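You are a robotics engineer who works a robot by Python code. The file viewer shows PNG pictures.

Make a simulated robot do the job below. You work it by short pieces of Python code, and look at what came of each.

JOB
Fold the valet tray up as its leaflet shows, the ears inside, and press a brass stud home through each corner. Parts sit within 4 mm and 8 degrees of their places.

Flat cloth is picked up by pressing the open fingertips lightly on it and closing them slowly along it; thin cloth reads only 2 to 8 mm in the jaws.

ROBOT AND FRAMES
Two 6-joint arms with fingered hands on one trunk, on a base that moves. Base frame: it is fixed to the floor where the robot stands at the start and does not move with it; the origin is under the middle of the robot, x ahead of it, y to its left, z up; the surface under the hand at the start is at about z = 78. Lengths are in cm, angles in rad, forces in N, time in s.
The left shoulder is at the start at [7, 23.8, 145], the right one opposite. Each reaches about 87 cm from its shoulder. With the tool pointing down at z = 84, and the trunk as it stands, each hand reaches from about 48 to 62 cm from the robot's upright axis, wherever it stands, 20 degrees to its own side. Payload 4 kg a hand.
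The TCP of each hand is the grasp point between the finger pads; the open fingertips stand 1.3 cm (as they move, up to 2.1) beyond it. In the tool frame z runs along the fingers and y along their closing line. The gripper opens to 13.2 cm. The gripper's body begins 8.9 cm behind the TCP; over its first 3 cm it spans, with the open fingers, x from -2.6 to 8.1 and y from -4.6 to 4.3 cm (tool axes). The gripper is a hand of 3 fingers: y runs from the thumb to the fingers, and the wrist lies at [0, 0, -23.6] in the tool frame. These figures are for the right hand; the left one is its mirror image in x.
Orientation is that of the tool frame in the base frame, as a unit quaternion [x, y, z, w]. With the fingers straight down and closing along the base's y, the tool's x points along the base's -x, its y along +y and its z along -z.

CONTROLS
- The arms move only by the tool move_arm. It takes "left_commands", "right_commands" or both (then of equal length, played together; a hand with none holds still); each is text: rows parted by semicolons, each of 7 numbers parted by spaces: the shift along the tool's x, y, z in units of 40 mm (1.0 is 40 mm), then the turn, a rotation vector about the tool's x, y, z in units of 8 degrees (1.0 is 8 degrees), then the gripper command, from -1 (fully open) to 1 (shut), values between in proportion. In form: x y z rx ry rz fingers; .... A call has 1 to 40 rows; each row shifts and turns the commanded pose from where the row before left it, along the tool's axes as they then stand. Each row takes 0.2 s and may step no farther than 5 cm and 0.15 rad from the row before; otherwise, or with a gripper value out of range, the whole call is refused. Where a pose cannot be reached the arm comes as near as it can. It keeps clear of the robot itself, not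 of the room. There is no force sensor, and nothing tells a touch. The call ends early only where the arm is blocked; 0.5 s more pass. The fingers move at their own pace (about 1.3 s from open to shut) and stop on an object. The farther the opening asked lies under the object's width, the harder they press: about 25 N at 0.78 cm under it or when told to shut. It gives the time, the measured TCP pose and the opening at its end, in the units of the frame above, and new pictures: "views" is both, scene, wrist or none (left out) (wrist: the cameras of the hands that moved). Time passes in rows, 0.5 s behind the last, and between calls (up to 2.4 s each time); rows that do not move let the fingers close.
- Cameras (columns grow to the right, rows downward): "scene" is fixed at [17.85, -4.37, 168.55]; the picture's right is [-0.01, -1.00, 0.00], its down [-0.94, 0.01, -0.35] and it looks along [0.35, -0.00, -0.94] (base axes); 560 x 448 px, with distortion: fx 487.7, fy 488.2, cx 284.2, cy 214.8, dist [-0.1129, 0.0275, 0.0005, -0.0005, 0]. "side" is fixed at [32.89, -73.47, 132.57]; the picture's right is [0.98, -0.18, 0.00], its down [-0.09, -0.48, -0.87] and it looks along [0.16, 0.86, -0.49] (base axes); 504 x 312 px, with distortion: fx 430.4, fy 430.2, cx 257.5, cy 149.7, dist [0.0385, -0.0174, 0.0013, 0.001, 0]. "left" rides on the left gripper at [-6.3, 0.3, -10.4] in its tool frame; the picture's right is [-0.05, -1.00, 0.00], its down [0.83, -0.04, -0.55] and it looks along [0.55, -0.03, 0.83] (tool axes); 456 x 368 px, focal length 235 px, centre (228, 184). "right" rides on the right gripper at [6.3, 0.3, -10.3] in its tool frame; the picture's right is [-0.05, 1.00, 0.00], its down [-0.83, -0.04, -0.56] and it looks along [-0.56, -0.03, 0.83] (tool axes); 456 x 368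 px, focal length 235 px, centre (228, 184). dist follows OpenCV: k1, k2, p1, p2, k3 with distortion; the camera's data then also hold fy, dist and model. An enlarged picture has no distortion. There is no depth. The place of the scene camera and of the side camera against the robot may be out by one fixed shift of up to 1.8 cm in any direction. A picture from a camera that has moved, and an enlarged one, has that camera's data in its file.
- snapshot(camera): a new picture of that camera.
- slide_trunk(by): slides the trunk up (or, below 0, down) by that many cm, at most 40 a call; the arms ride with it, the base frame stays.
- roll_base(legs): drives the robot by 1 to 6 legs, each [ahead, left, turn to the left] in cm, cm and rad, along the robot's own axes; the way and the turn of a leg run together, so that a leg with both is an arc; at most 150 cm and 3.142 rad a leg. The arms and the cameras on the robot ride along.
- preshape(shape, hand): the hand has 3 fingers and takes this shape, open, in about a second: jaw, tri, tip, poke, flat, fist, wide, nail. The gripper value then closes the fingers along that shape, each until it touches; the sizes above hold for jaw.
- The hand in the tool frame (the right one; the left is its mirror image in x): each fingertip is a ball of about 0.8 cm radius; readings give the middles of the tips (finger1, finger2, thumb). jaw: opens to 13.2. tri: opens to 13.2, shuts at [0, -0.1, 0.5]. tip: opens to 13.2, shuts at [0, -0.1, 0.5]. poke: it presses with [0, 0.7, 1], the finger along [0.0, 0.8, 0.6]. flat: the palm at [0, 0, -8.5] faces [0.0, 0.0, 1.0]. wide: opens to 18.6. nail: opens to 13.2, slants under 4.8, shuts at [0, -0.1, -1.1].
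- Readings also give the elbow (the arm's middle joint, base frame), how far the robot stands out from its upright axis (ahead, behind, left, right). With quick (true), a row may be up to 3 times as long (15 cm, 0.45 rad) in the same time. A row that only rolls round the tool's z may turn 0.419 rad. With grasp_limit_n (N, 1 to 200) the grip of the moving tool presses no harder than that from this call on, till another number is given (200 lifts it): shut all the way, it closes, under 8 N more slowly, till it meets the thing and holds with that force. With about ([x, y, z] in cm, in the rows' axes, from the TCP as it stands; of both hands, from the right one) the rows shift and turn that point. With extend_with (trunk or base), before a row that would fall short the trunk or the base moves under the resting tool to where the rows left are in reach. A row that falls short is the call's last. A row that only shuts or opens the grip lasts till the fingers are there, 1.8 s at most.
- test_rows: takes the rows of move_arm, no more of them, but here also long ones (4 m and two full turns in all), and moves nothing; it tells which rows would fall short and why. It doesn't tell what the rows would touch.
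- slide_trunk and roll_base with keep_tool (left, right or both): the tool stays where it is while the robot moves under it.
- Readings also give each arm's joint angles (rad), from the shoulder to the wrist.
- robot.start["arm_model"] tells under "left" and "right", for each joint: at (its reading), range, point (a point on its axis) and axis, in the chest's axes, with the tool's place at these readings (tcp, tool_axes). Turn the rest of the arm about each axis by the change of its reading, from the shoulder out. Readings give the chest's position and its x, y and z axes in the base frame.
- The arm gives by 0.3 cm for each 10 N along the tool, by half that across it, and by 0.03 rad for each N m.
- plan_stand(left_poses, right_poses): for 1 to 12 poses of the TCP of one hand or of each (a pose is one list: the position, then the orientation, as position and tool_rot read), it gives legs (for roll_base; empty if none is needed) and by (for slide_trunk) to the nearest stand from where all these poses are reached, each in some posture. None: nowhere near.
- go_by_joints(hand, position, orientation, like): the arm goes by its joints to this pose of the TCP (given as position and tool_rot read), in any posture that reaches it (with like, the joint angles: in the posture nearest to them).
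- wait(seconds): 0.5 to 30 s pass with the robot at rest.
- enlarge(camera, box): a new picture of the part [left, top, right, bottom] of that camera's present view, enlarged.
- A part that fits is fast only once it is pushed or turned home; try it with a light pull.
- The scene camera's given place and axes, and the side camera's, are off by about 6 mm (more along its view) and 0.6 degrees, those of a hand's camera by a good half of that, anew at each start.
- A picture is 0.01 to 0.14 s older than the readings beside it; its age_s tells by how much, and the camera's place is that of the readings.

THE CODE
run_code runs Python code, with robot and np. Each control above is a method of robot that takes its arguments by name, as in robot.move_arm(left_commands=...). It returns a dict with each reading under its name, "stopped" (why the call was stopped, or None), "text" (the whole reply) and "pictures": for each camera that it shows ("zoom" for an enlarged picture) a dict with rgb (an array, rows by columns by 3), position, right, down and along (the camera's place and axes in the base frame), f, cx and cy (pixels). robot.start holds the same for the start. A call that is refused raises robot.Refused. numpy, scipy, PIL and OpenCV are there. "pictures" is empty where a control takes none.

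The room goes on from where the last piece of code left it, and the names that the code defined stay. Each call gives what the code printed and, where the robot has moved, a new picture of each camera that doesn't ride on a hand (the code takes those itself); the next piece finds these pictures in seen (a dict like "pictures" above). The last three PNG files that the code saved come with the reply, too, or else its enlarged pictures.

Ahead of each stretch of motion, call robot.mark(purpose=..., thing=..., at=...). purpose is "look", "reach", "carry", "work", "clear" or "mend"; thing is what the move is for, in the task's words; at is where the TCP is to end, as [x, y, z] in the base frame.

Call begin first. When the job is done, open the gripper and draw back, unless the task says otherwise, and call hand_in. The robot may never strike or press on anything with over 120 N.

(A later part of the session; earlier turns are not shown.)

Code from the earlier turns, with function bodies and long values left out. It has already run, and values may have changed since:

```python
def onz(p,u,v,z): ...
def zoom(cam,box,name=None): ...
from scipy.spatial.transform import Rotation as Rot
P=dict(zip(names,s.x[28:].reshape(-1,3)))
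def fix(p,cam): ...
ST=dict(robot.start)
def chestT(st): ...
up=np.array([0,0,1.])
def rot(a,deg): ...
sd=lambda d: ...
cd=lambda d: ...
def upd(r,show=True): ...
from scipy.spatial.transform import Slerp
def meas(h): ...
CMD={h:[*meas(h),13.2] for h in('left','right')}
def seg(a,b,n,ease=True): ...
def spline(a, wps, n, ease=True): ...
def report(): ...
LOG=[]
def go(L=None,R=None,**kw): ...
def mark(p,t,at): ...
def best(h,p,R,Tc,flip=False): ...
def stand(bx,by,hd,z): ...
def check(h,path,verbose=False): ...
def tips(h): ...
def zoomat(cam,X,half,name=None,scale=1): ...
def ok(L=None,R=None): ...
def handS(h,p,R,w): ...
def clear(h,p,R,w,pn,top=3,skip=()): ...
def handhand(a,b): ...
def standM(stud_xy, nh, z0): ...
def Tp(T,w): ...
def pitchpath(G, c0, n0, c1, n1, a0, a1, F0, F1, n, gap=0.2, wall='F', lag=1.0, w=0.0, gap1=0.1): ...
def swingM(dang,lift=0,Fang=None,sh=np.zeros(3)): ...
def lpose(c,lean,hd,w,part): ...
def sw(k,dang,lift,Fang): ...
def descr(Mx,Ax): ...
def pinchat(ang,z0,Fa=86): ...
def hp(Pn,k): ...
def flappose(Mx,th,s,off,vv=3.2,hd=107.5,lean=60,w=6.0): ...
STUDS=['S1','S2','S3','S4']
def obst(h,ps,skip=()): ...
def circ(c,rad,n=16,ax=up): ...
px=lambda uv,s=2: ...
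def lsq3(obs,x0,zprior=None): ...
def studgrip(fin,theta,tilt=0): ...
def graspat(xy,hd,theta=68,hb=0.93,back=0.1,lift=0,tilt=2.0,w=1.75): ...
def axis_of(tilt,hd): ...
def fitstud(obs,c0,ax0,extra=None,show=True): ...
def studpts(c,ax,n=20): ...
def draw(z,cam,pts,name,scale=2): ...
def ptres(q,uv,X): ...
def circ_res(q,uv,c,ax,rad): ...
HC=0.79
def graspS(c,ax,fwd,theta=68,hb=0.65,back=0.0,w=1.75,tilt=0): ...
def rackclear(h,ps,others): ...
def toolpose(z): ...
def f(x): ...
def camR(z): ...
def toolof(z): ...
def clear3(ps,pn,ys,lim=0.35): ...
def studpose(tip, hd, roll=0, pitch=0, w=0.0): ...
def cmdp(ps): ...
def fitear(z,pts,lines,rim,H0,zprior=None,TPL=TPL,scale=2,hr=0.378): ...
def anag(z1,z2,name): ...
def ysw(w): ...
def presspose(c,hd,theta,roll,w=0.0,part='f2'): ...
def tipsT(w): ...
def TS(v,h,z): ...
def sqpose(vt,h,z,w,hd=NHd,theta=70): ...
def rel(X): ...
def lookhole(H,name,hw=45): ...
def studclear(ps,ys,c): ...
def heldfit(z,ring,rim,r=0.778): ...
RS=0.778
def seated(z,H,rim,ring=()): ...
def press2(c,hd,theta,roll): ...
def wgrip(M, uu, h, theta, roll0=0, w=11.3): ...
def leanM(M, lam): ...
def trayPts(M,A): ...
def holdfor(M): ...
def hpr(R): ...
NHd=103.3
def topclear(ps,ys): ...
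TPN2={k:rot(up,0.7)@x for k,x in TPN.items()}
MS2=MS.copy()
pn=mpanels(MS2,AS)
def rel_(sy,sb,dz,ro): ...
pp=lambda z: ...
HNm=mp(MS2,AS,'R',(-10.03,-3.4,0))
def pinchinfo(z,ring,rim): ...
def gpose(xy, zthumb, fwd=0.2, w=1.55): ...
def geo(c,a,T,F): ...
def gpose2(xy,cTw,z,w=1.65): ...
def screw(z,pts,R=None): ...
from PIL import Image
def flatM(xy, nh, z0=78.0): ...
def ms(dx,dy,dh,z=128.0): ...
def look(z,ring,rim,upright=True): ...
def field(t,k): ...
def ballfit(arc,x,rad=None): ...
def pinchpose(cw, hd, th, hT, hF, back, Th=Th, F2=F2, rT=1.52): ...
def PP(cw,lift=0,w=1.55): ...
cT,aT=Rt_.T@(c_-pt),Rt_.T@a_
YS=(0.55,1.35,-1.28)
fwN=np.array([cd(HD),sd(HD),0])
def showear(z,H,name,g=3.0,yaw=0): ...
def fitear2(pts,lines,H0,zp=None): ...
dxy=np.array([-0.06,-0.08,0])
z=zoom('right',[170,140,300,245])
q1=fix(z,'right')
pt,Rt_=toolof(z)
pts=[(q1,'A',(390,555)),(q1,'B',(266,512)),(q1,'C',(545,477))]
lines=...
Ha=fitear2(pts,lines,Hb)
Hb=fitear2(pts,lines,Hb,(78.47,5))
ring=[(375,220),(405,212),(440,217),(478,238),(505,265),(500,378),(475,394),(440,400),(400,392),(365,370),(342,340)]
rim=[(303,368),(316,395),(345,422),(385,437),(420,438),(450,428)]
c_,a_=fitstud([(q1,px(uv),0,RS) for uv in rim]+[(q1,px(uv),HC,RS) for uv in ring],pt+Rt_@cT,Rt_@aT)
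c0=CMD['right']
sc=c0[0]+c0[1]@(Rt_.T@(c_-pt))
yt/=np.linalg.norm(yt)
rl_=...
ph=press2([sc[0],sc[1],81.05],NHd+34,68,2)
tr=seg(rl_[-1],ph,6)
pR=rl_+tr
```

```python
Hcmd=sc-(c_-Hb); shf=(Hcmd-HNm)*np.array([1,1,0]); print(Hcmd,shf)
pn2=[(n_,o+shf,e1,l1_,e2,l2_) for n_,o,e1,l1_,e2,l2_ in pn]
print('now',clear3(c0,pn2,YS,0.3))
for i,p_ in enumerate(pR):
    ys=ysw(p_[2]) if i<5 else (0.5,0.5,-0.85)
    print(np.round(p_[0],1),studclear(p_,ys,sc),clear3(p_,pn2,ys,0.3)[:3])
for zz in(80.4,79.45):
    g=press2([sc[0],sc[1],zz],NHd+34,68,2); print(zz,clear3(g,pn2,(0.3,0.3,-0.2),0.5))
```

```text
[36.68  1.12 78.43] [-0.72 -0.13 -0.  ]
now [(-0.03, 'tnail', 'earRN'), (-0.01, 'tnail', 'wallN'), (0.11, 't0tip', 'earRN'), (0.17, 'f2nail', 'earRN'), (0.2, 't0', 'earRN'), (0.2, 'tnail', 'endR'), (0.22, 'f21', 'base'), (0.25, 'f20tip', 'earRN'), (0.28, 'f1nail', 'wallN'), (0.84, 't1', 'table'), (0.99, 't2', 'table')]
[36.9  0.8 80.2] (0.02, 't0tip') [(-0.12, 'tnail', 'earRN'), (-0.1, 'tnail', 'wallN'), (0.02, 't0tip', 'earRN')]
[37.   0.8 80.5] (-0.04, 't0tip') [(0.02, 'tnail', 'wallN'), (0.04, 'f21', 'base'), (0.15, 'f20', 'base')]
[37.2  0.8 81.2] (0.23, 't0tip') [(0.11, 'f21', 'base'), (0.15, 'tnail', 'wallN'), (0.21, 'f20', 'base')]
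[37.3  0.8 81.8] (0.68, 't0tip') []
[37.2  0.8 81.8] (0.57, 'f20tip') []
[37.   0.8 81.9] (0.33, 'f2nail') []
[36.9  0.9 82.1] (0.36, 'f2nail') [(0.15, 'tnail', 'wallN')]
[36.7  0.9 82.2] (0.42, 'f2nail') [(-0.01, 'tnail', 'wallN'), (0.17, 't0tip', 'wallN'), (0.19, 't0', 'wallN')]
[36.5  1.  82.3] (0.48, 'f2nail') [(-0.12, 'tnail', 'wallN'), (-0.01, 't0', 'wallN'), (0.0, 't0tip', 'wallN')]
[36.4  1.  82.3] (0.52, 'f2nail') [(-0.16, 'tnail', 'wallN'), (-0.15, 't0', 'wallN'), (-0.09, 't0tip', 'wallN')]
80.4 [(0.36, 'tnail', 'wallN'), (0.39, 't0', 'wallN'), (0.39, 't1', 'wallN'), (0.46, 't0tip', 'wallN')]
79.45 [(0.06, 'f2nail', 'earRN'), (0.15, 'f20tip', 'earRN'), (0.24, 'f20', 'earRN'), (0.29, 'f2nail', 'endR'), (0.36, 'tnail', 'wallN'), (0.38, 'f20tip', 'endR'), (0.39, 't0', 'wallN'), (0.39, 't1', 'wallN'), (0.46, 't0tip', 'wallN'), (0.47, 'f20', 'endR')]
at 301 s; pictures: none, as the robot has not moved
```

```python
rl_=[[c0[0]+yt*0.1+up*0.1,c0[1],1.38],[c0[0]+yt*0.16-fwN*0.1+up*0.4,c0[1],1.38],[c0[0]+yt*0.2-fwN*0.25+up*1.0,c0[1],1.38],[c0[0]+yt*0.25-fwN*0.35+up*1.65,c0[1],1.38]]
mark('clear','last brass stud',rl_[-1][0])
r=go(None,rl_,views='none',grasp_limit_n=5)
z=zoom('right',[170,160,300,265]); Image.fromarray(np.clip(z['rgb']*1.7,0,255).astype(np.uint8)).resize((912,736),Image.LANCZOS).save('z.png')
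```

```text
t 302.0 stopped None
  left [42.72, 5.4, 90.9] [0.857, 0.119, 0.069, 0.497] w 5.95 [[-1.15, 3.82, 0.4], [1.26, 3.75, 0.5], [0.04, -3.98, 0.32]] [0.799, -0.187, 0.0, 0.682, 0.895, -1.742, -1.765]
  right [37.37, 0.99, 81.74] [0.027, 0.839, 0.255, -0.48] w 1.26 [[1.19, 1.1, 0.62], [-1.18, 1.59, 0.65], [0.09, -1.59, 0.39]] [0.539, 0.044, 0.0, 0.791, 1.082, -1.834, -0.86]
  left meas-cmd [ 0.17 -0.14  0.47] [-0.31 -0.16 -0.04]
  right meas-cmd [ 0.11  0.27 -0.08] [-0.17 -0.17 -0.04]
   ["right joints allow a turn about the tool's z of: [3.84, -2.094]", 'chest position: [-3.9, -23.56, 127.93]']
at 302 s; pictures: scene, side, z.png
```

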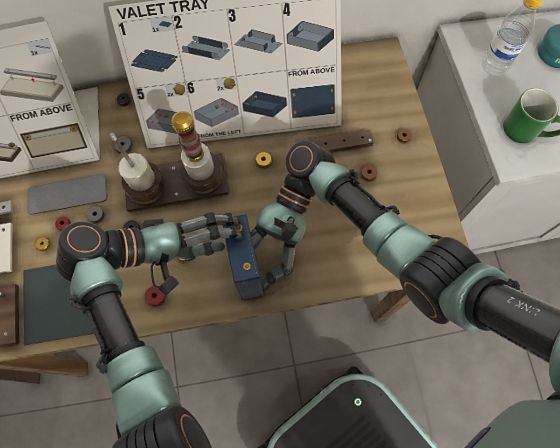

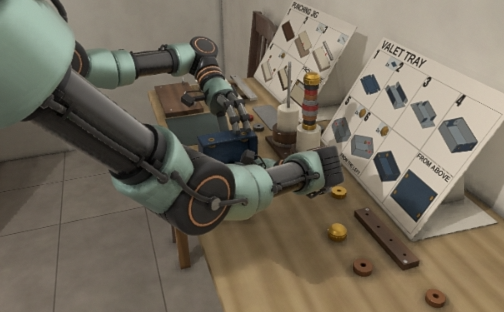

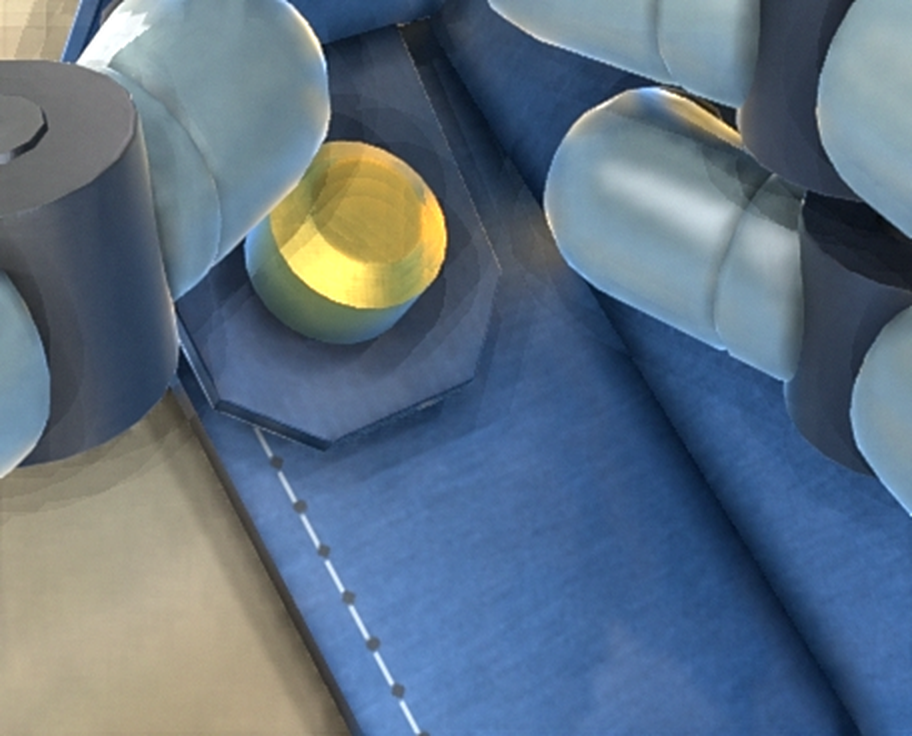

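```python
q1=fix(z,'right'); pt,Rt_=toolof(z); print(pt)
pts=[(q1,'A',(330,438)),(q1,'B',(218,398)),(q1,'C',(472,368)),(q1,'D',(500,267)),(q1,'Ri',(398,27))]
lines=[(q1,('B','Rt'),(181,322))]
Ha=fitear2(pts,lines,Hb); Hb=fitear2(pts,lines,Hb,(78.47,5))
ring=[(325,146),(360,142),(400,158),(432,192),(446,235),(437,272),(410,299),(370,309),(325,297),(290,268),(271,228)]
rim=[(246,262),(258,298),(285,326),(325,343),(360,342),(390,330)]
c_,a_=fitstud([(q1,px(uv),0,RS) for uv in rim]+[(q1,px(uv),HC,RS) for uv in ring],Hb+up*0.15,up.astype(float))
print('head-hole',c_-Ha,c_-Hb)
c0=CMD['right']; sc=c0[0]+c0[1]@(Rt_.T@(c_-pt)); print('stud cmd',sc)
zc=zoomat('scene',np.array([40,3,85]),60,'s.png',2)
```

```text
[37.38  0.88 81.89]
hole [36.77  1.67 78.33 -3.21] res [-0.02  0.    0.03 -0.04  0.01  0.06 -0.    0.02 -0.04 -0.03  0.02 -0.01]
hole [36.82  1.61 78.47 -3.27] res [-0.02  0.01  0.01 -0.03  0.02  0.06  0.01  0.02 -0.03 -0.06  0.01 -0.01 -0.  ]
stud [36.96  1.55 78.61] tilt 2.0 hd -81.4 rms 0.006 max 0.018
head-hole [ 0.2  -0.13  0.29] [ 0.15 -0.06  0.14]
stud cmd [36.83  1.4  78.54]
at 302 s; pictures: s.png
```

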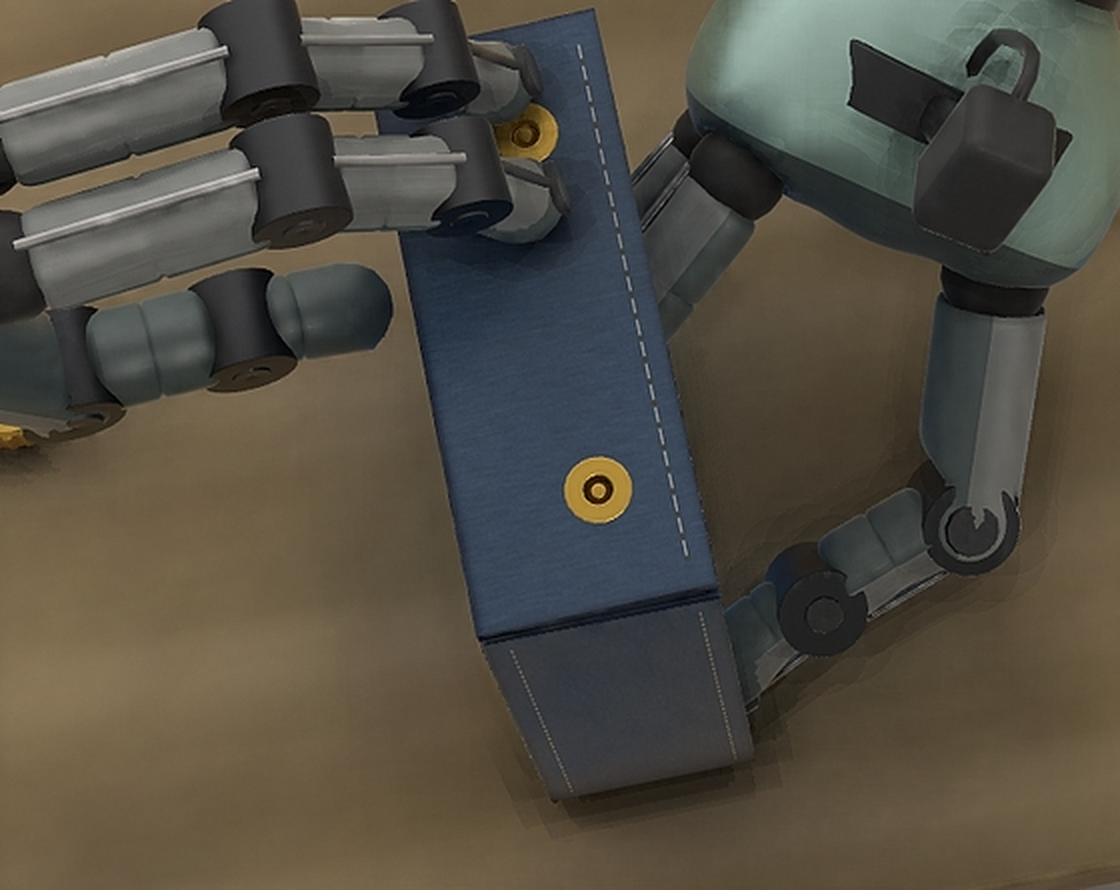

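```python
Hcmd=sc-(c_-Hb); Ry=rot(up,-3.0)
pn2=[(n_,Hcmd*[1,1,0]+Ry@(o-HNm*[1,1,0]),Ry@e1,l1_,Ry@e2,l2_) for n_,o,e1,l1_,e2,l2_ in pn]
HP=NHd-3+34
ph=press2([sc[0],sc[1],81.0],HP,68,2)
a=[c0[0]+up*0.05,c0[1],0.0]
tr=[a]+seg(a,ph,6)
pr=[press2([sc[0],sc[1],zz],HP,68,2) for zz in(80.45,80.05,79.7,79.45,79.45)]
pR=tr+pr
check('right',pR)
for i,p_ in enumerate(pR):
    ys=(0.8,0.8,-0.9) if i<2 else (0.3,0.3,-0.2)
    print(np.round(p_[0],1),studclear(p_,ys,sc),clear3(p_,pn2,ys,0.3)[:3],handhand(CMD['left'],p_)[0])
```

```text
right min margin 0.14 max step 0.16 [ 0.3   0.07  1.08  1.23 -1.63 -0.19]
[37.3  0.7 81.9] (0.56, 'f2nail') [] 3.49
[37.2  0.8 81.9] (0.55, 'f2nail') [] 3.48
[37.   0.9 82. ] (0.34, 'f2nail') [] 3.5
[36.9  1.  82.1] (0.37, 'f2nail') [] 3.6
[36.7  1.1 82.2] (0.42, 'f2nail') [] 3.78
[36.6  1.2 82.2] (0.46, 'f2nail') [] 3.9
[36.5  1.2 82.3] (0.51, 'f2nail') [] 3.79
[36.5  1.2 81.7] (0.04, 'f20tip') [] 3.83
[36.5  1.2 81.3] (-0.36, 'f20tip') [] 3.9
[36.5  1.2 81. ] (-0.71, 'f20tip') [] 3.97
[36.5  1.2 80.7] (-0.82, 'f20') [(0.06, 'f2nail', 'earRN'), (0.15, 'f20tip', 'earRN'), (0.24, 'f20', 'earRN')] 4.04
[36.5  1.2 80.7] (-0.82, 'f20') [(0.06, 'f2nail', 'earRN'), (0.15, 'f20tip', 'earRN'), (0.24, 'f20', 'earRN')] 4.04
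at 302 s; pictures: none, as the robot has not moved
```

```python
if ok(None,pR):
    mark('work','last brass stud',pR[-1][0])
    r=go(None,pR,views='none',grasp_limit_n=200)
    print(tips('right'))
    z=zoom('right',[170,140,300,245]); Image.fromarray(np.clip(z['rgb']*1.7,0,255).astype(np.uint8)).resize((912,736),Image.LANCZOS).save('z.png')
```

```text
t 304.9 stopped None
  left [42.74, 5.22, 90.94] [0.857, 0.119, 0.069, 0.497] w 5.96 [[-1.09, 3.76, 0.52], [1.26, 3.75, 0.5], [0.04, -3.98, 0.32]] [0.803, -0.187, 0.0, 0.674, 0.895, -1.738, -1.766]
  right [36.71, 1.57, 81.4] [0.333, 0.757, 0.21, -0.522] w 0.02 [[1.24, 0.21, 0.25], [-1.23, 0.12, 0.3], [-0.02, -0.04, 0.11]] [0.309, 0.07, 0.0, 1.089, 1.244, -1.635, -0.183]
  left meas-cmd [ 0.19 -0.32  0.51] [-0.31 -0.16 -0.04]
  right meas-cmd [0.2  0.33 0.66] [0.44 0.21 0.1 ]
   ["right joints allow a turn about the tool's z of: [3.142, -2.793]", 'chest position: [-4.23, -23.58, 127.91]']
[[36.41  2.23 82.45]
 [36.89  1.5  80.14]
 [36.61  1.61 81.34]]
at 305 s; pictures: scene, side, z.png
```

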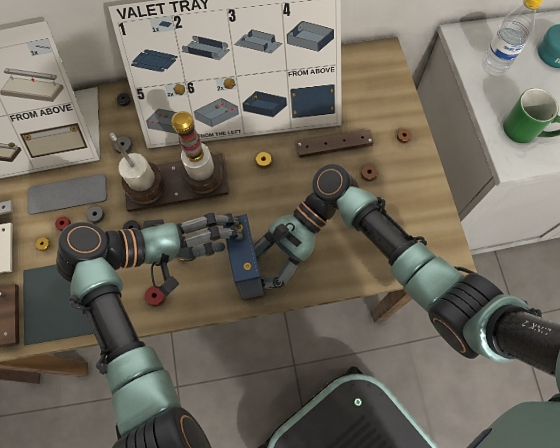

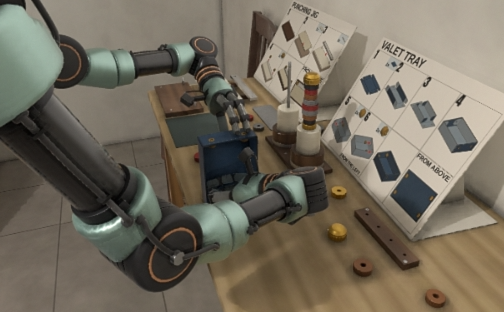

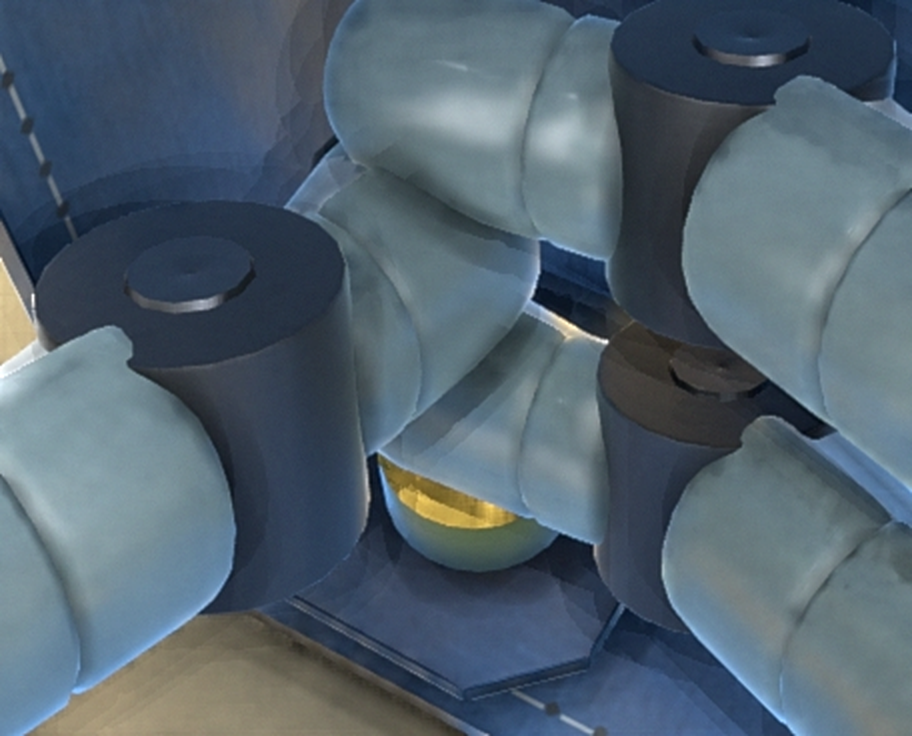

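```python
zc=zoomat('scene',np.array([40,3,85]),60,'s.png',2)
x0,y0,t0=ST['robot x, y, heading']; print(x0,y0,t0,ST['trunk travel left (down, up)'])
MS3=standM((39.55,4.7),NHd-3,78.05)
for zt in(128,136,142,148):
    T=stand(x0,y0,np.degrees(t0),zt)
    for th in(80,90,100):
        A=wgrip(MS3,0,3.0,th); row=[]
        for xy_,nh in[((40.5,0),100),((43,-1),100),((46,-3),100),((43,-1),80),((43,-1),120),((44,-8),100)]:
            B=wgrip(flatM(xy_,nh,78.15),0,3.0,th); row.append(best('right',B[:3,3],B[:3,:3],T)[1])
        print(zt,th,'grip %.2f'%best('right',A[:3,3],A[:3,:3],T)[1],np.round(row,2))
```

```text
-4.32 -23.67 0.662 [-72.6, 21.4]
128 80 grip 0.89 [-1.13 -0.82 -0.44 -0.63 -0.99 -0.49]
128 90 grip 0.85 [-0.97 -0.68 -0.28 -0.68 -0.68 -0.15]
128 100 grip 0.73 [-0.7  -0.37  0.04 -0.52 -0.27  0.15]
136 80 grip 0.88 [-0.85 -0.58 -0.26 -0.41 -0.73 -0.31]
136 90 grip 0.67 [-0.71 -0.47 -0.14 -0.47 -0.47 -0.01]
136 100 grip 0.09 [-0.46 -0.2   0.14 -0.32 -0.13  0.35]
142 80 grip 0.50 [-0.55 -0.31 -0.03 -0.14 -0.47 -0.18]
142 90 grip -0.75 [-0.53 -0.3  -0.   -0.31 -0.3   0.08]
142 100 grip -1.97 [-0.3  -0.09  0.21 -0.18 -0.02  0.4 ]
148 80 grip -1.28 [-0.63 -0.74 -0.76 -0.93 -0.46 -0.  ]
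148 90 grip -2.50 [-0.23  0.02  0.3   0.02  0.02  0.17]
148 100 grip -3.84 [-0.16  0.04  0.33 -0.06  0.18  0.44]
at 305 s; pictures: s.png
```

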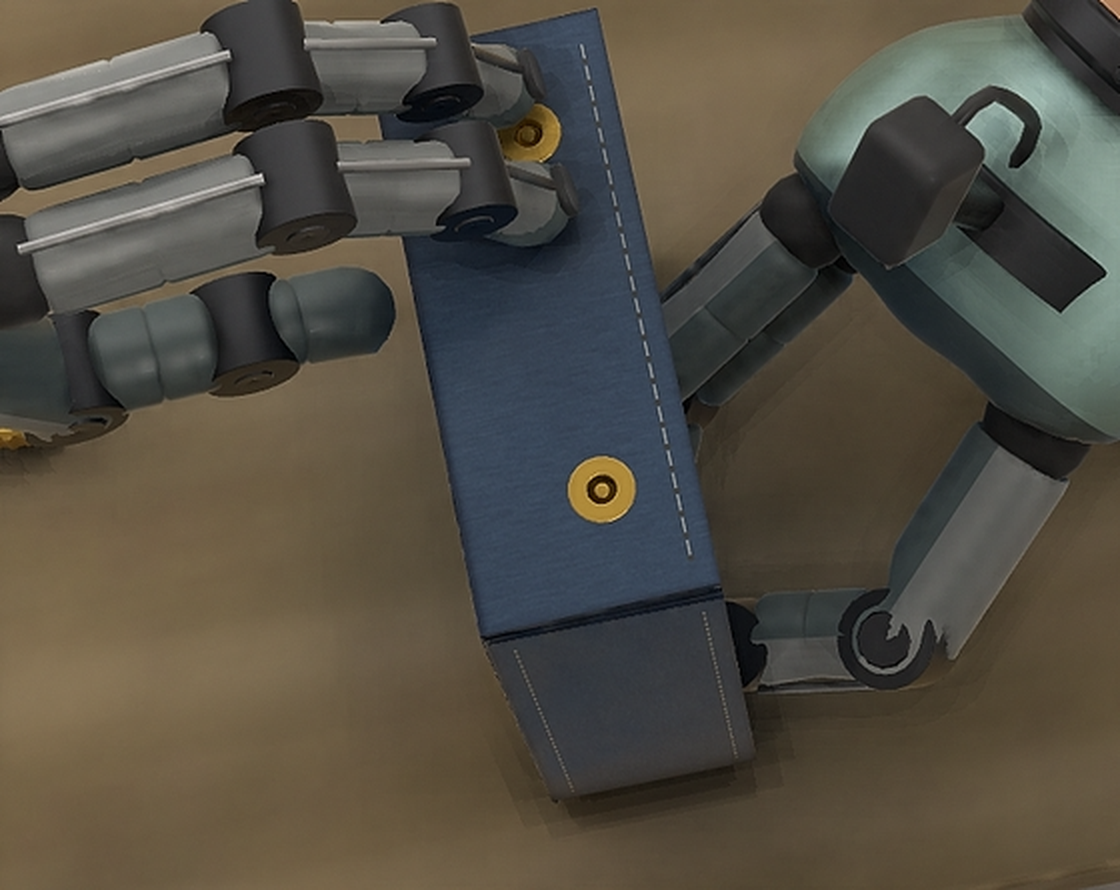

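```python
print((P['hLF']+P['hRN'])/2,(P['hLN']+P['hRF'])/2,np.degrees(np.arctan2(*(P['eLF']-P['eRF'])[[1,0]])))
qs_=fix(zc,'scene'); Xs={}
for nm_,uv,z_ in[('top stud N',(602,489),93.27),('top stud F',(528,133),93.27),('top back N',(481,637),93.2),('top front N',(721,587),93.2),('top front F',(597,9),93.2),('bot back N',(555,800),78.25),('bot front N',(752,760),78.3)]:
    Xs[nm_]=onz(qs_,*px(uv),z_); print(nm_,Xs[nm_])
dv=Xs['top stud F']-Xs['top stud N']; nh3=np.degrees(np.arctan2(dv[1],dv[0]))+90; n3=np.array([cd(nh3),sd(nh3),0]); c3=(Xs['top stud F']+Xs['top stud N'])/2+n3*2.43; print(nh3,c3)
MS3=standM(c3[:2],nh3,78.05)
Tc=chestT(ST); res=[]
for uu in(0,1,2,3,4):
  for th in(90,94,98,102,106):
    A=wgrip(MS3,uu,3.0,th); gA=Tp(A,10.4); X_,r_,N_=handS('right',*gA); clr=(X_[:,2]-r_).min()-78
    if clr<1.3: continue
    mA=best('right',A[:3,3],A[:3,:3],Tc)[1]
    for dx,dy in[(0,0),(2,-2),(3,-2.5),(1,-3.8),(3.8,-1)]:
        for nh in(105,116,127):
            B=wgrip(flatM((44+dx,-2.9+dy),nh,78.15),uu,3.0,th); res.append((round(best('right',B[:3,3],B[:3,:3],Tc)[1],2),round(mA,2),uu,th,dx,dy,nh,round(clr,1)))
res.sort(key=lambda r:-r[0]); [print(r) for r in res[:14]]
```

```text
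[44.   -2.85 78.31] [44.   -2.84 78.31] 115.84628152985236
top stud N [37.02  1.56 93.27]
top stud F [43.68  2.94 93.27]
top back N [34.43  3.66 93.2 ]
top front N [35.23 -0.53 93.2 ]
top front F [46.08  1.71 93.2 ]
bot back N [34.32  3.63 78.25]
bot front N [35.05 -0.42 78.3 ]
101.70394960137791 [39.86  4.63 93.27]
(np.float64(-0.0), np.float64(0.78), 3, 98, 3.8, -1, 116, np.float64(1.5))
(np.float64(0.0), np.float64(0.78), 3, 98, 3.8, -1, 127, np.float64(1.5))
(np.float64(-0.01), np.float64(0.78), 3, 98, 3, -2.5, 127, np.float64(1.5))
(np.float64(-0.01), np.float64(0.78), 3, 98, 3.8, -1, 105, np.float64(1.5))
(np.float64(-0.02), np.float64(0.78), 3, 98, 3, -2.5, 105, np.float64(1.5))
(np.float64(-0.02), np.float64(0.78), 3, 98, 3, -2.5, 116, np.float64(1.5))
(np.float64(-0.05), np.float64(0.8), 2, 94, 3.8, -1, 105, np.float64(2.0))
(np.float64(-0.06), np.float64(0.8), 2, 94, 3.8, -1, 116, np.float64(2.0))
(np.float64(-0.06), np.float64(0.8), 2, 94, 3.8, -1, 127, np.float64(2.0))
(np.float64(-0.07), np.float64(0.8), 2, 94, 3, -2.5, 105, np.float64(2.0))
(np.float64(-0.07), np.float64(0.79), 4, 98, 3.8, -1, 105, np.float64(2.5))
(np.float64(-0.08), np.float64(0.8), 2, 94, 3, -2.5, 116, np.float64(2.0))
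(np.float64(-0.08), np.float64(0.8), 2, 94, 3, -2.5, 127, np.float64(2.0))
(np.float64(-0.08), np.float64(0.79), 4, 98, 3.8, -1, 116, np.float64(2.5))
at 305 s; pictures: none, as the robot has not moved
```

```python
res=[]
for zt in(140,144,147):
 T=Tc.copy(); T[2,3]=zt
 for uu,th in[(0,90),(1,92),(2,94),(3,98)]:
    for dx,dy in[(0,0),(1.5,-1.5),(2.5,-1.5),(2,-2.5),(3,-2)]:
        for nh in(105,116):
            B=wgrip(flatM((44+dx,-2.9+dy),nh,78.15),uu,3.0,th); res.append((round(float(best('right',B[:3,3],B[:3,:3],T)[1]),2),zt,uu,th,dx,dy,nh))
res.sort(key=lambda r:-r[0]); [print(r) for r in res[:12]]
print([r for r in res if r[1]==144][:5]); print([r for r in res if r[1]==140][:5])
for bk in(6,9,12):
  for side in(0,-6):
    T=stand(x0-bk*np.cos(t0)-side*np.sin(t0),y0-bk*np.sin(t0)+side*np.cos(t0),np.degrees(t0),128)
    A=wgrip(MS3,1,3.0,90); B=wgrip(flatM((44,-2.9),112,78.15),1,3.0,90)
    print('base back',bk,side,np.round([best('right',A[:3,3],A[:3,:3],T)[1],best('right',B[:3,3],B[:3,:3],T)[1]],2))
```

```text
(0.35, 147, 3, 98, 3, -2, 105)
(0.35, 147, 3, 98, 3, -2, 116)
(0.33, 147, 0, 90, 3, -2, 105)
(0.33, 147, 0, 90, 3, -2, 116)
(0.32, 147, 1, 92, 3, -2, 105)
(0.32, 147, 1, 92, 3, -2, 116)
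(0.32, 147, 2, 94, 3, -2, 105)
(0.32, 147, 2, 94, 3, -2, 116)
(0.3, 147, 3, 98, 2.5, -1.5, 105)
(0.3, 147, 3, 98, 2.5, -1.5, 116)
(0.28, 147, 0, 90, 2.5, -1.5, 105)
(0.28, 147, 0, 90, 2.5, -1.5, 116)
[(0.22, 144, 3, 98, 3, -2, 116), (0.21, 144, 3, 98, 3, -2, 105), (0.19, 144, 0, 90, 3, -2, 105), (0.19, 144, 0, 90, 3, -2, 116), (0.19, 144, 1, 92, 3, -2, 105)]
[(0.12, 140, 3, 98, 3, -2, 105), (0.12, 140, 3, 98, 3, -2, 116), (0.1, 140, 0, 90, 3, -2, 105), (0.1, 140, 0, 90, 3, -2, 116), (0.09, 140, 1, 92, 3, -2, 105)]
base back 6 0 [ 0.8  -0.09]
base back 6 -6 [ 0.6  -0.48]
base back 9 0 [0.74 0.15]
base back 9 -6 [ 0.61 -0.21]
base back 12 0 [0.52 0.38]
base back 12 -6 [0.55 0.11]
at 305 s; pictures: none, as the robot has not moved
```

```python
MS3=standM(c3[:2]+np.array([-0.15,-0.1]),nh3,78.05); v3=MS3[:3,0]; C3=MS3[:3,3]*[1,1,0]
Ry=rot(up,nh3-NHd); pn3=[(n_,C3+Ry@(o-MS2[:3,3]*[1,1,0]),Ry@e1,l1_,Ry@e2,l2_) for n_,o,e1,l1_,e2,l2_ in pn]
def T3(v,h,z): return C3+v3*v-n3*h+up*z
c0=CMD['right']
gG=Tp(wgrip(MS3,0,3.0,90),13.0); gP=Tp(wgrip(MS3,0,6.6,90),13.0)
print(np.round(hpr(gG[1]),1),gG[0])
u1=[c0[0]+up*1.0,c0[1],0.0]; u2=[c0[0]+up*1.9+v3*0.1-n3*0.2,c0[1],0.0]
sl=lambda s:Slerp([0,1],Rot.from_matrix([c0[1],gP[1]]))(s).as_matrix()
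w1=[T3(-2.2,4.6,83.5),sl(0.25),0.0]; w2=[T3(-0.9,7.0,84.7),sl(0.65),13.0]
pR=[u1,u2]+spline(u2,[w1,w2,gP],10)
ws=[0,0,0,0,0,2,4,6.5,9,11,13,13]
pR=[[p_[0],p_[1],float(w)] for p_,w in zip(pR,ws)]
check('right',pR)
for p_ in pR:
    ys=ysw(p_[2]) if p_[2]>0 else (0.3,0.3,-0.2)
    print(np.round(p_[0],1),p_[2],clear3(p_,pn3,ys,0.8)[:3],studclear(p_,ys,sc)[0],handhand(CMD['left'],p_),[x for x in obst('right',p_,skip=STUDS) if x[0]<1.5][:2])
print('grip',clear3(gG,pn3,ysw(13),1.2),handhand(CMD['left'],gG),obst('right',gG,skip=STUDS)[:2])
```

```text
[101.7  90.    0. ] [40.42  1.1  85.65]
right min margin 0.32 max step 0.09 [-0.03  0.21  1.34  1.9  -1.17 -0.28]
[36.5  1.2 81.7] 0.0 [(0.24, 't0', 'wallN'), (0.24, 't1', 'wallN'), (0.25, 'tnail', 'wallN')] 0.04 (3.83, 'f1nail', 'cam') [(1.49, 'f2nail', 'table')]
[36.7  1.1 82.6] 0.0 [(0.34, 't0', 'wallN'), (0.35, 'tnail', 'wallN'), (0.39, 't1', 'wallN')] 0.84 (3.98, 'f1nail', 'cam') []
[37.2  0.7 82.9] 0.0 [(0.77, 't0', 'wallN'), (0.78, 'tnail', 'wallN')] 1.09 (4.27, 'tnail', 'f11') []
[37.8  0.2 83.2] 0.0 [] 1.42 (4.57, 'tnail', 'f11') []
[38.5 -0.4 83.5] 0.0 [] 1.97 (5.04, 't0tip', 'f11') []
[39.1 -1.2 83.9] 2.0 [] 3.43 (5.35, 't0tip', 'f1nail') []
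[39.7 -2.  84.3] 4.0 [] 4.96 (5.34, 't0tip', 'f1nail') []
[40.2 -2.5 84.6] 6.5 [] 5.75 (5.53, 't0tip', 'f1nail') []
[40.5 -2.5 85. ] 9.0 [(0.64, 'f1nail', 'wallF'), (0.79, 'f2nail', 'wallF')] 6.23 (6.12, 't0tip', 'f1nail') []
[40.8 -2.5 85.3] 11.0 [] 6.61 (6.71, 'f20tip', 'f10tip') [(1.31, 'box', 'table')]
[41.  -2.5 85.5] 13.0 [(1.11, 'box', 'table')] 7.0 (6.94, 'f2nail', 'f10tip') [(1.08, 'box', 'table')]
[41.1 -2.4 85.6] 13.0 [(0.95, 'box', 'table')] 6.97 (6.99, 'f2nail', 'f10tip') [(0.92, 'box', 'table')]
grip [(0.58, 't0', 'wallN'), (0.7, 't1', 'wallN'), (0.76, 'f10', 'wallF'), (0.76, 'f20', 'wallF'), (0.93, 'f10tip', 'wallF'), (0.93, 'f20tip', 'wallF'), (0.93, 't0tip', 'wallN'), (0.95, 'box', 'table'), (0.96, 'f11', 'wallF'), (0.96, 'f21', 'wallF')] (5.03, 't0tip', 'f10tip') [(0.92, 'box', 'table'), (9.3, 'wrist', 'brownw')]
at 305 s; pictures: none, as the robot has not moved
```

```python
UU=0.8
gG=Tp(wgrip(MS3,UU,3.0,90),13.0); gP=Tp(wgrip(MS3,UU,6.8,90),13.0)
w1=[T3(-2.2,4.6,83.6),sl(0.25),0.0]; w2=[T3(-0.9,7.0,85.0),sl(0.65),13.0]
pR=[u1,u2]+spline(u2,[w1,w2,gP],10); pR=[[p_[0],p_[1],float(w)] for p_,w in zip(pR,ws)]
if ok(None,pR):
    mark('reach','valet tray',gP[0])
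    r=go(None,pR,views='wrist')
    Image.fromarray(np.clip(r['pictures']['right']['rgb']*1.5,0,255).astype(np.uint8)).resize((912,736),Image.LANCZOS).save('r.png')
```

```text
t 307.8 stopped None
  left [42.72, 5.28, 90.83] [0.857, 0.119, 0.069, 0.497] w 5.96 [[-1.09, 3.76, 0.52], [1.26, 3.75, 0.5], [0.04, -3.98, 0.32]] [0.803, -0.187, 0.0, 0.675, 0.897, -1.74, -1.766]
  right [41.36, -2.64, 86.19] [-0.449, -0.545, -0.446, 0.55] w 11.1 [[1.16, 6.53, 0.55], [-1.2, 6.8, 0.59], [-0.02, -7.02, 0.46]] [-0.052, 0.215, 0.0, 1.382, 1.899, -1.162, -0.255]
  left meas-cmd [ 0.17 -0.26  0.4 ] [-0.31 -0.16 -0.04]
  right meas-cmd [ 0.17 -0.02 -0.26] [ 0.07  0.47 -0.23]
   ["right joints allow a turn about the tool's z of: [3.142, -2.618]", 'chest position: [-4.08, -23.53, 127.95]']
at 308 s; pictures: scene, side, r.png
```

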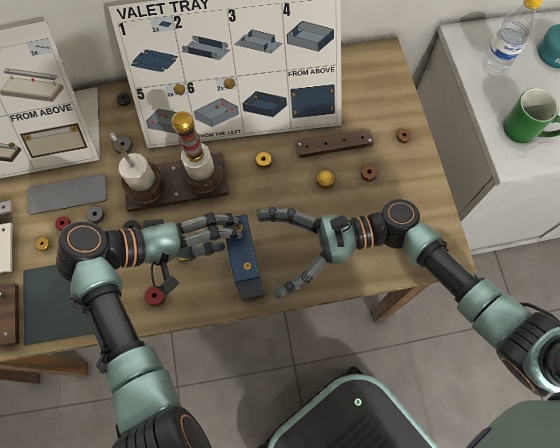

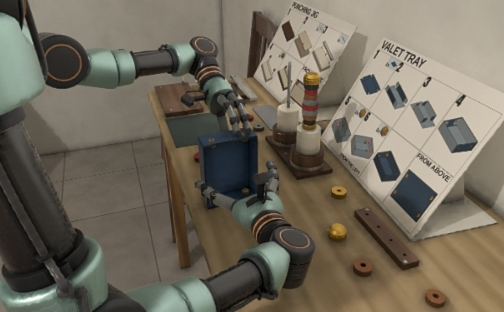

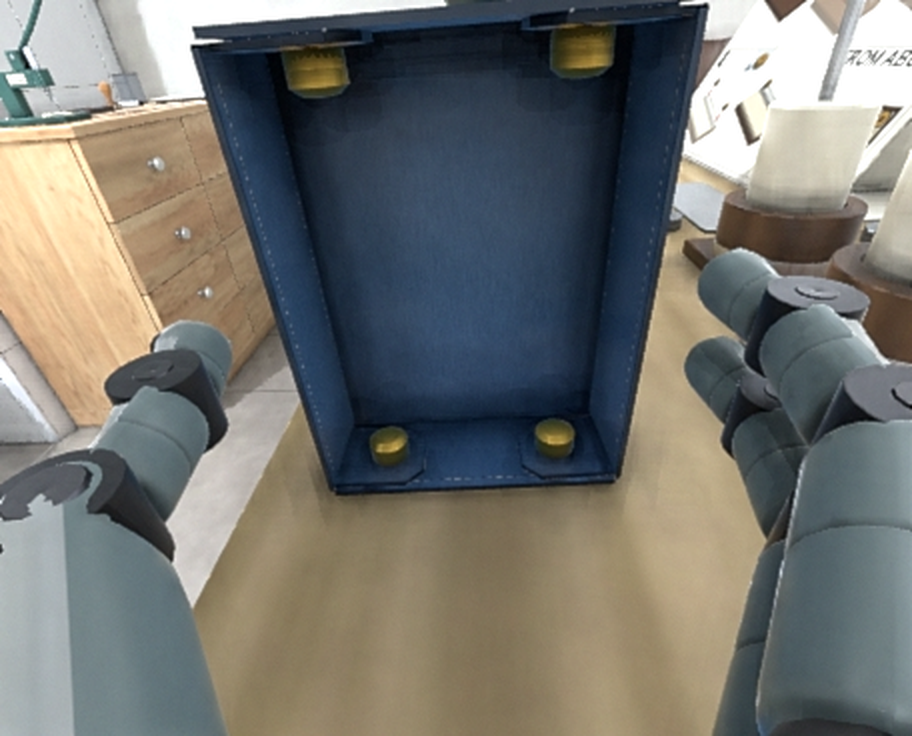

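```python
def sv(z,name,g=2.2):
    a=z['rgb'].astype(float)/255; Image.fromarray((np.clip(a*g,0,1)**0.85*255).astype(np.uint8)).resize((912,736),Image.LANCZOS).save(name)
zN=zoom('right',[163,200,225,250]); sv(zN,'a.png')
zF=zoom('right',[250,196,312,246]); sv(zF,'b.png')
zT=zoom('right',[95,0,195,80]); sv(zT,'c.png')
```

```text
at 308 s; pictures: a.png, b.png, c.png
```

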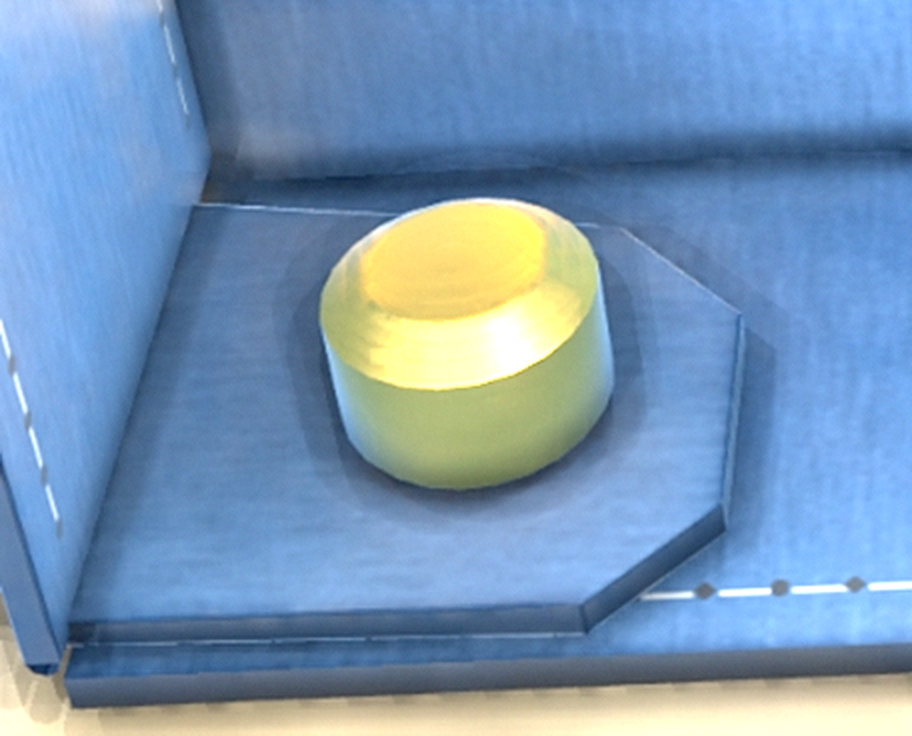

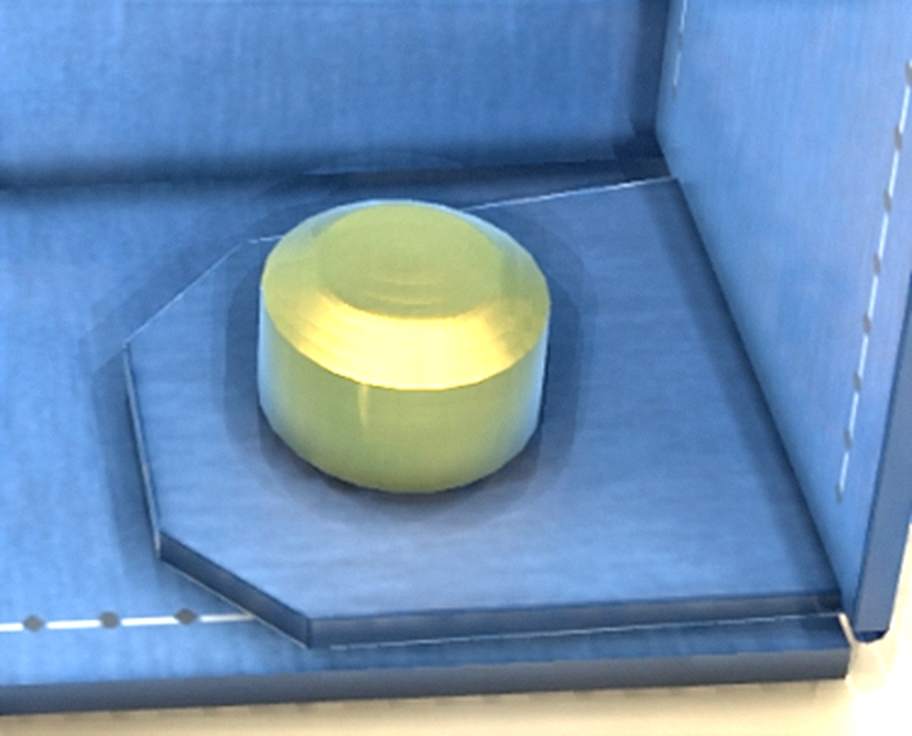

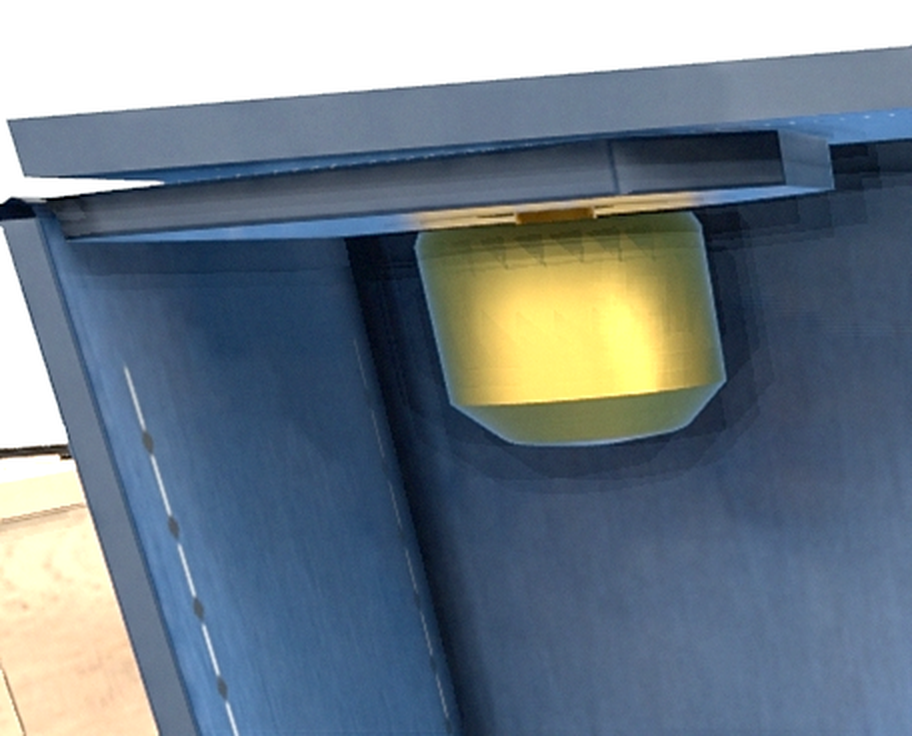

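```python
qN,qF=fix(zN,'right'),fix(zF,'right'); pt,Rt_=toolof(zN); print(pt,CMD['right'][0])
HN_=fitear2([(qN,'A',(722,503)),(qN,'B',(582,604)),(qN,'C',(742,315)),(qN,'D',(622,228)),(qN,'Ri',(197,205)),(qN,'Rt',(68,624))],[],Hb)
cN,aN=fitstud([(qN,px(uv),0,RS) for uv in[(345,432),(385,470),(450,489),(520,476),(580,437),(610,390)]]+[(qN,px(uv),HC,RS) for uv in[(322,320),(345,362),(400,386),(470,387),(540,362),(588,318),(600,270)]],HN_+up*0.13,up.astype(float),extra=lambda c,ax:[ax[0]*3,ax[1]*3,((c-HN_)@n3)*0.5])
print('N head over ear',cN-HN_)
# mirror the ear template for the far corner
vm=np.array([cd(NHd-90),sd(NHd-90),0]); T0=TPN2; TPN2={k:v-2*vm*(v@vm) for k,v in T0.items()}
HF_=fitear2([(qF,'A',(160,530)),(qF,'B',(310,618)),(qF,'C',(126,345)),(qF,'D',(243,241)),(qF,'Ri',(677,179)),(qF,'Rt',(837,592))],[],HN_+v3*6.8); TPN2=T0
cF,aF=fitstud([(qF,px(uv),0,RS) for uv in[(262,408),(290,452),(345,484),(410,492),(480,475),(530,435)]]+[(qF,px(uv),HC,RS) for uv in[(262,290),(280,335),(335,375),(410,390),(480,381),(535,345),(550,305)]],HF_+up*0.13,up.astype(float),extra=lambda c,ax:[ax[0]*3,ax[1]*3,((c-HF_)@n3)*0.5])
print('F head over ear',cF-HF_, 'spacing',np.linalg.norm(cF-cN))
mid=(cN+cF)/2; dv=cF-cN; print('heading',np.degrees(np.arctan2(dv[1],dv[0]))+90,'mid rel. hand: v %.2f n %.2f'%((mid-pt)@v3,(mid-pt)@n3))
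```

```text
[41.3  -2.51 86.35] [41.19 -2.62 86.45]
hole [37.    1.72 78.41 -3.03] res [ 0.    0.02  0.   -0.    0.   -0.   -0.01  0.   -0.01 -0.01  0.01 -0.01 -0.01]
stud [37.06  1.74 78.53] tilt 0.2 hd -38.1 rms 0.017 max 0.030
N head over ear [0.06 0.02 0.12]
hole [43.87  3.15 78.41 -0.52] res [ 0.    0.01  0.   -0.01 -0.   -0.03 -0.    0.01 -0.    0.    0.01  0.01 -0.  ]
stud [43.8   3.14 78.52] tilt 0.1 hd -93.4 rms 0.014 max 0.035
F head over ear [-0.08 -0.01  0.11] spacing 6.886046109776658
heading 101.7422707446265 mid rel. hand: v 0.15 n 5.03
at 308 s; pictures: none, as the robot has not moved
```

```python
c0=CMD['right']; g=[c0[0]+n3*3.95+v3*0.15,c0[1],13.0]
pR=seg(c0,g,5)+[[g[0],g[1],10.4]]
l0=CMD['left']; la=[l0[0]+up*1.2+n3*0.2,l0[1],6.0]; lb=[l0[0]+n3*7.5-v3*2+up*3.0,l0[1],12.0]
pL=spline(l0,[la,lb],6); pL=[[p_[0],p_[1],float(w)] for p_,w in zip(pL,(6,6.5,8,10,12,12))]
check('left',pL); print([clear('left',*p_,pn3,1)[0] for p_ in pL]); print([obst('left',p_,skip=STUDS)[0] for p_ in pL[-1:]])
if ok(None,pR):
    mark('reach','valet tray',g[0])
    r=go(None,pR,views='wrist',grasp_limit_n=8)
    Image.fromarray(np.clip(r['pictures']['right']['rgb']*1.5,0,255).astype(np.uint8)).resize((912,736),Image.LANCZOS).save('r.png')
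```

```text
left min margin 0.12 max step 0.04 [ 0.84 -0.05  0.71  0.98 -1.86 -1.76]
[(0.55, 'f20tip', 'endL'), (1.43, 'f20tip', 'endL'), (2.68, 'f20tip', 'endL'), (4.02, 'f10tip', 'base'), (5.43, 'f10tip', 'base'), (6.2, 'f10tip', 'base')]
[(7.91, 'tnail', 'nut')]
t 310.8 stopped None
  left [42.73, 5.29, 90.82] [0.857, 0.119, 0.069, 0.497] w 5.97 [[-1.09, 3.76, 0.52], [1.26, 3.75, 0.5], [0.04, -3.98, 0.32]] [0.803, -0.187, 0.0, 0.677, 0.895, -1.74, -1.765]
  right [40.71, 1.45, 86.35] [-0.448, -0.547, -0.445, 0.55] w 11.19 [[1.2, 6.21, 0.56], [-1.23, 6.2, 0.62], [0.11, -6.3, 0.48]] [0.005, 0.126, 0.0, 1.347, 1.803, -1.15, -0.236]
  left meas-cmd [ 0.18 -0.25  0.39] [-0.31 -0.16 -0.04]
  right meas-cmd [ 0.18  0.17 -0.1 ] [-0.04  0.34  0.  ]
   ["right joints allow a turn about the tool's z of: [3.142, -2.618]", 'chest position: [-4.08, -23.5, 127.94]']
at 311 s; pictures: scene, side, r.png
```

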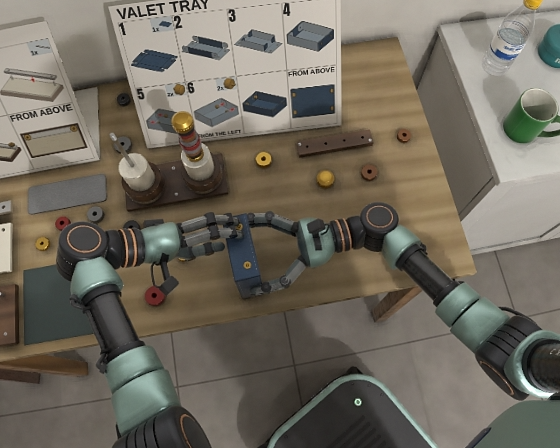

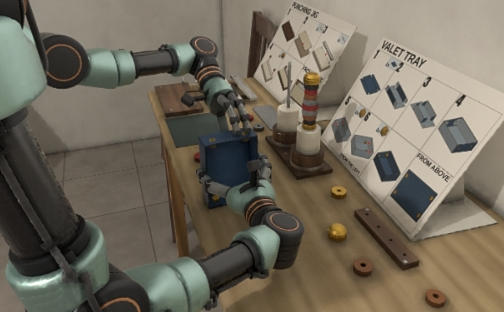

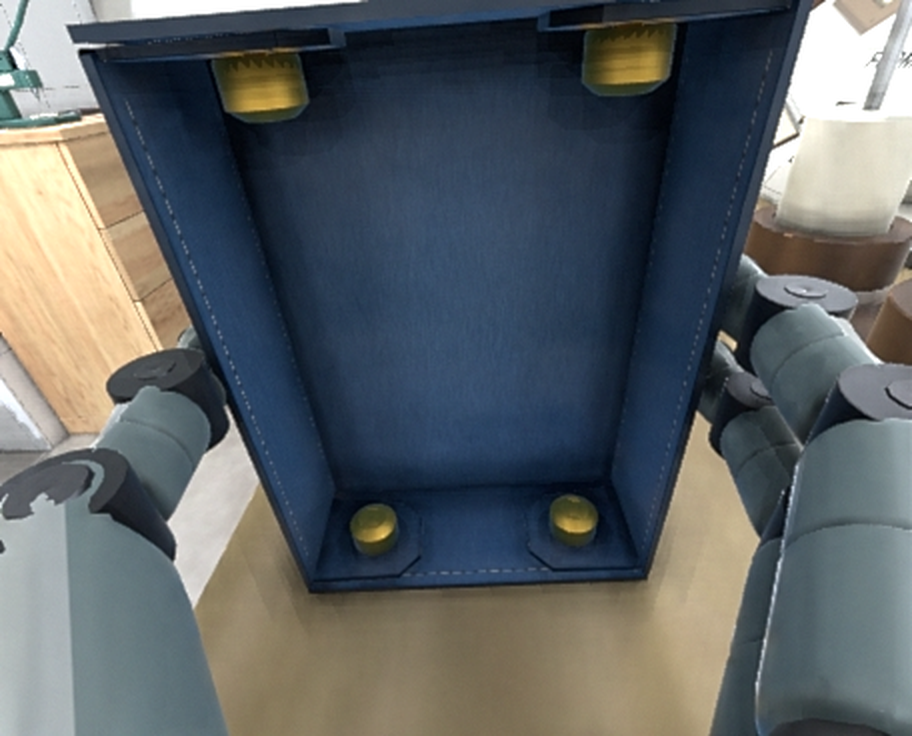

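```python
if ok(pL,None):
    mark('clear','valet tray',pL[-1][0])
    r=go(pL,None,views='none')
    Rm0=meas('right'); Lm0=meas('left')
    mark('carry','valet tray',CMD['right'][0]+up*18.5)
    r=robot.slide_trunk(by=18.5); upd(r); LOG.append(r['text'])
    print(meas('right')[0]-Rm0[0],meas('left')[0]-Lm0[0],ST['chest position'])
    dz=meas('right')[0][2]-Rm0[0][2]
    for h in('left','right'): CMD[h][0]=CMD[h][0]+up*18.5
    report()
    a=robot.snapshot(camera='right')['pictures']['right']; Image.fromarray(np.clip(a['rgb']*1.5,0,255).astype(np.uint8)).resize((912,736),Image.LANCZOS).save('r.png')
```

```text
t 312.6 stopped None
  left [39.14, 12.44, 93.77] [0.857, 0.119, 0.069, 0.497] w 11.78 [[-1.13, 6.79, 0.54], [1.14, 6.79, 0.51], [0.05, -6.92, 0.34]] [0.822, -0.051, 0.0, 0.757, 0.991, -1.88, -1.744]
  right [40.74, 1.45, 86.36] [-0.447, -0.547, -0.445, 0.55] w 10.77 [[1.2, 6.21, 0.56], [-1.18, 6.17, 0.56], [-0.06, -6.26, 0.4]] [0.003, 0.127, 0.0, 1.349, 1.803, -1.148, -0.236]
  left meas-cmd [ 0.07 -0.04  0.34] [-0.31 -0.16 -0.04]
  right meas-cmd [ 0.21  0.17 -0.09] [0.03 0.29 0.07]
   ["left joints allow a turn about the tool's z of: [1.222, -4.712]", 'chest position: [-4.06, -23.48, 127.94]']
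t 315.4 stopped None
  left [39.03, 12.65, 112.37] [0.857, 0.119, 0.069, 0.497] w 11.84 [[-1.13, 6.79, 0.54], [1.14, 6.79, 0.51], [0.05, -6.92, 0.34]] [0.822, -0.051, 0.0, 0.759, 0.991, -1.88, -1.744]
  right [40.76, 1.5, 104.82] [-0.449, -0.546, -0.446, 0.549] w 10.77 [[1.2, 6.21, 0.56], [-1.18, 6.17, 0.56], [-0.06, -6.26, 0.4]] [0.003, 0.126, 0.0, 1.347, 1.803, -1.148, -0.237]
[ 0.02  0.05 18.46] [-0.11  0.21 18.6 ] [-3.89, -23.46, 146.51]
  left meas-cmd [-0.04  0.17  0.44] [-0.31 -0.16 -0.04]
  right meas-cmd [ 0.23  0.22 -0.13] [-0.04  0.34 -0.23]
at 315 s; pictures: scene, side, r.png
```

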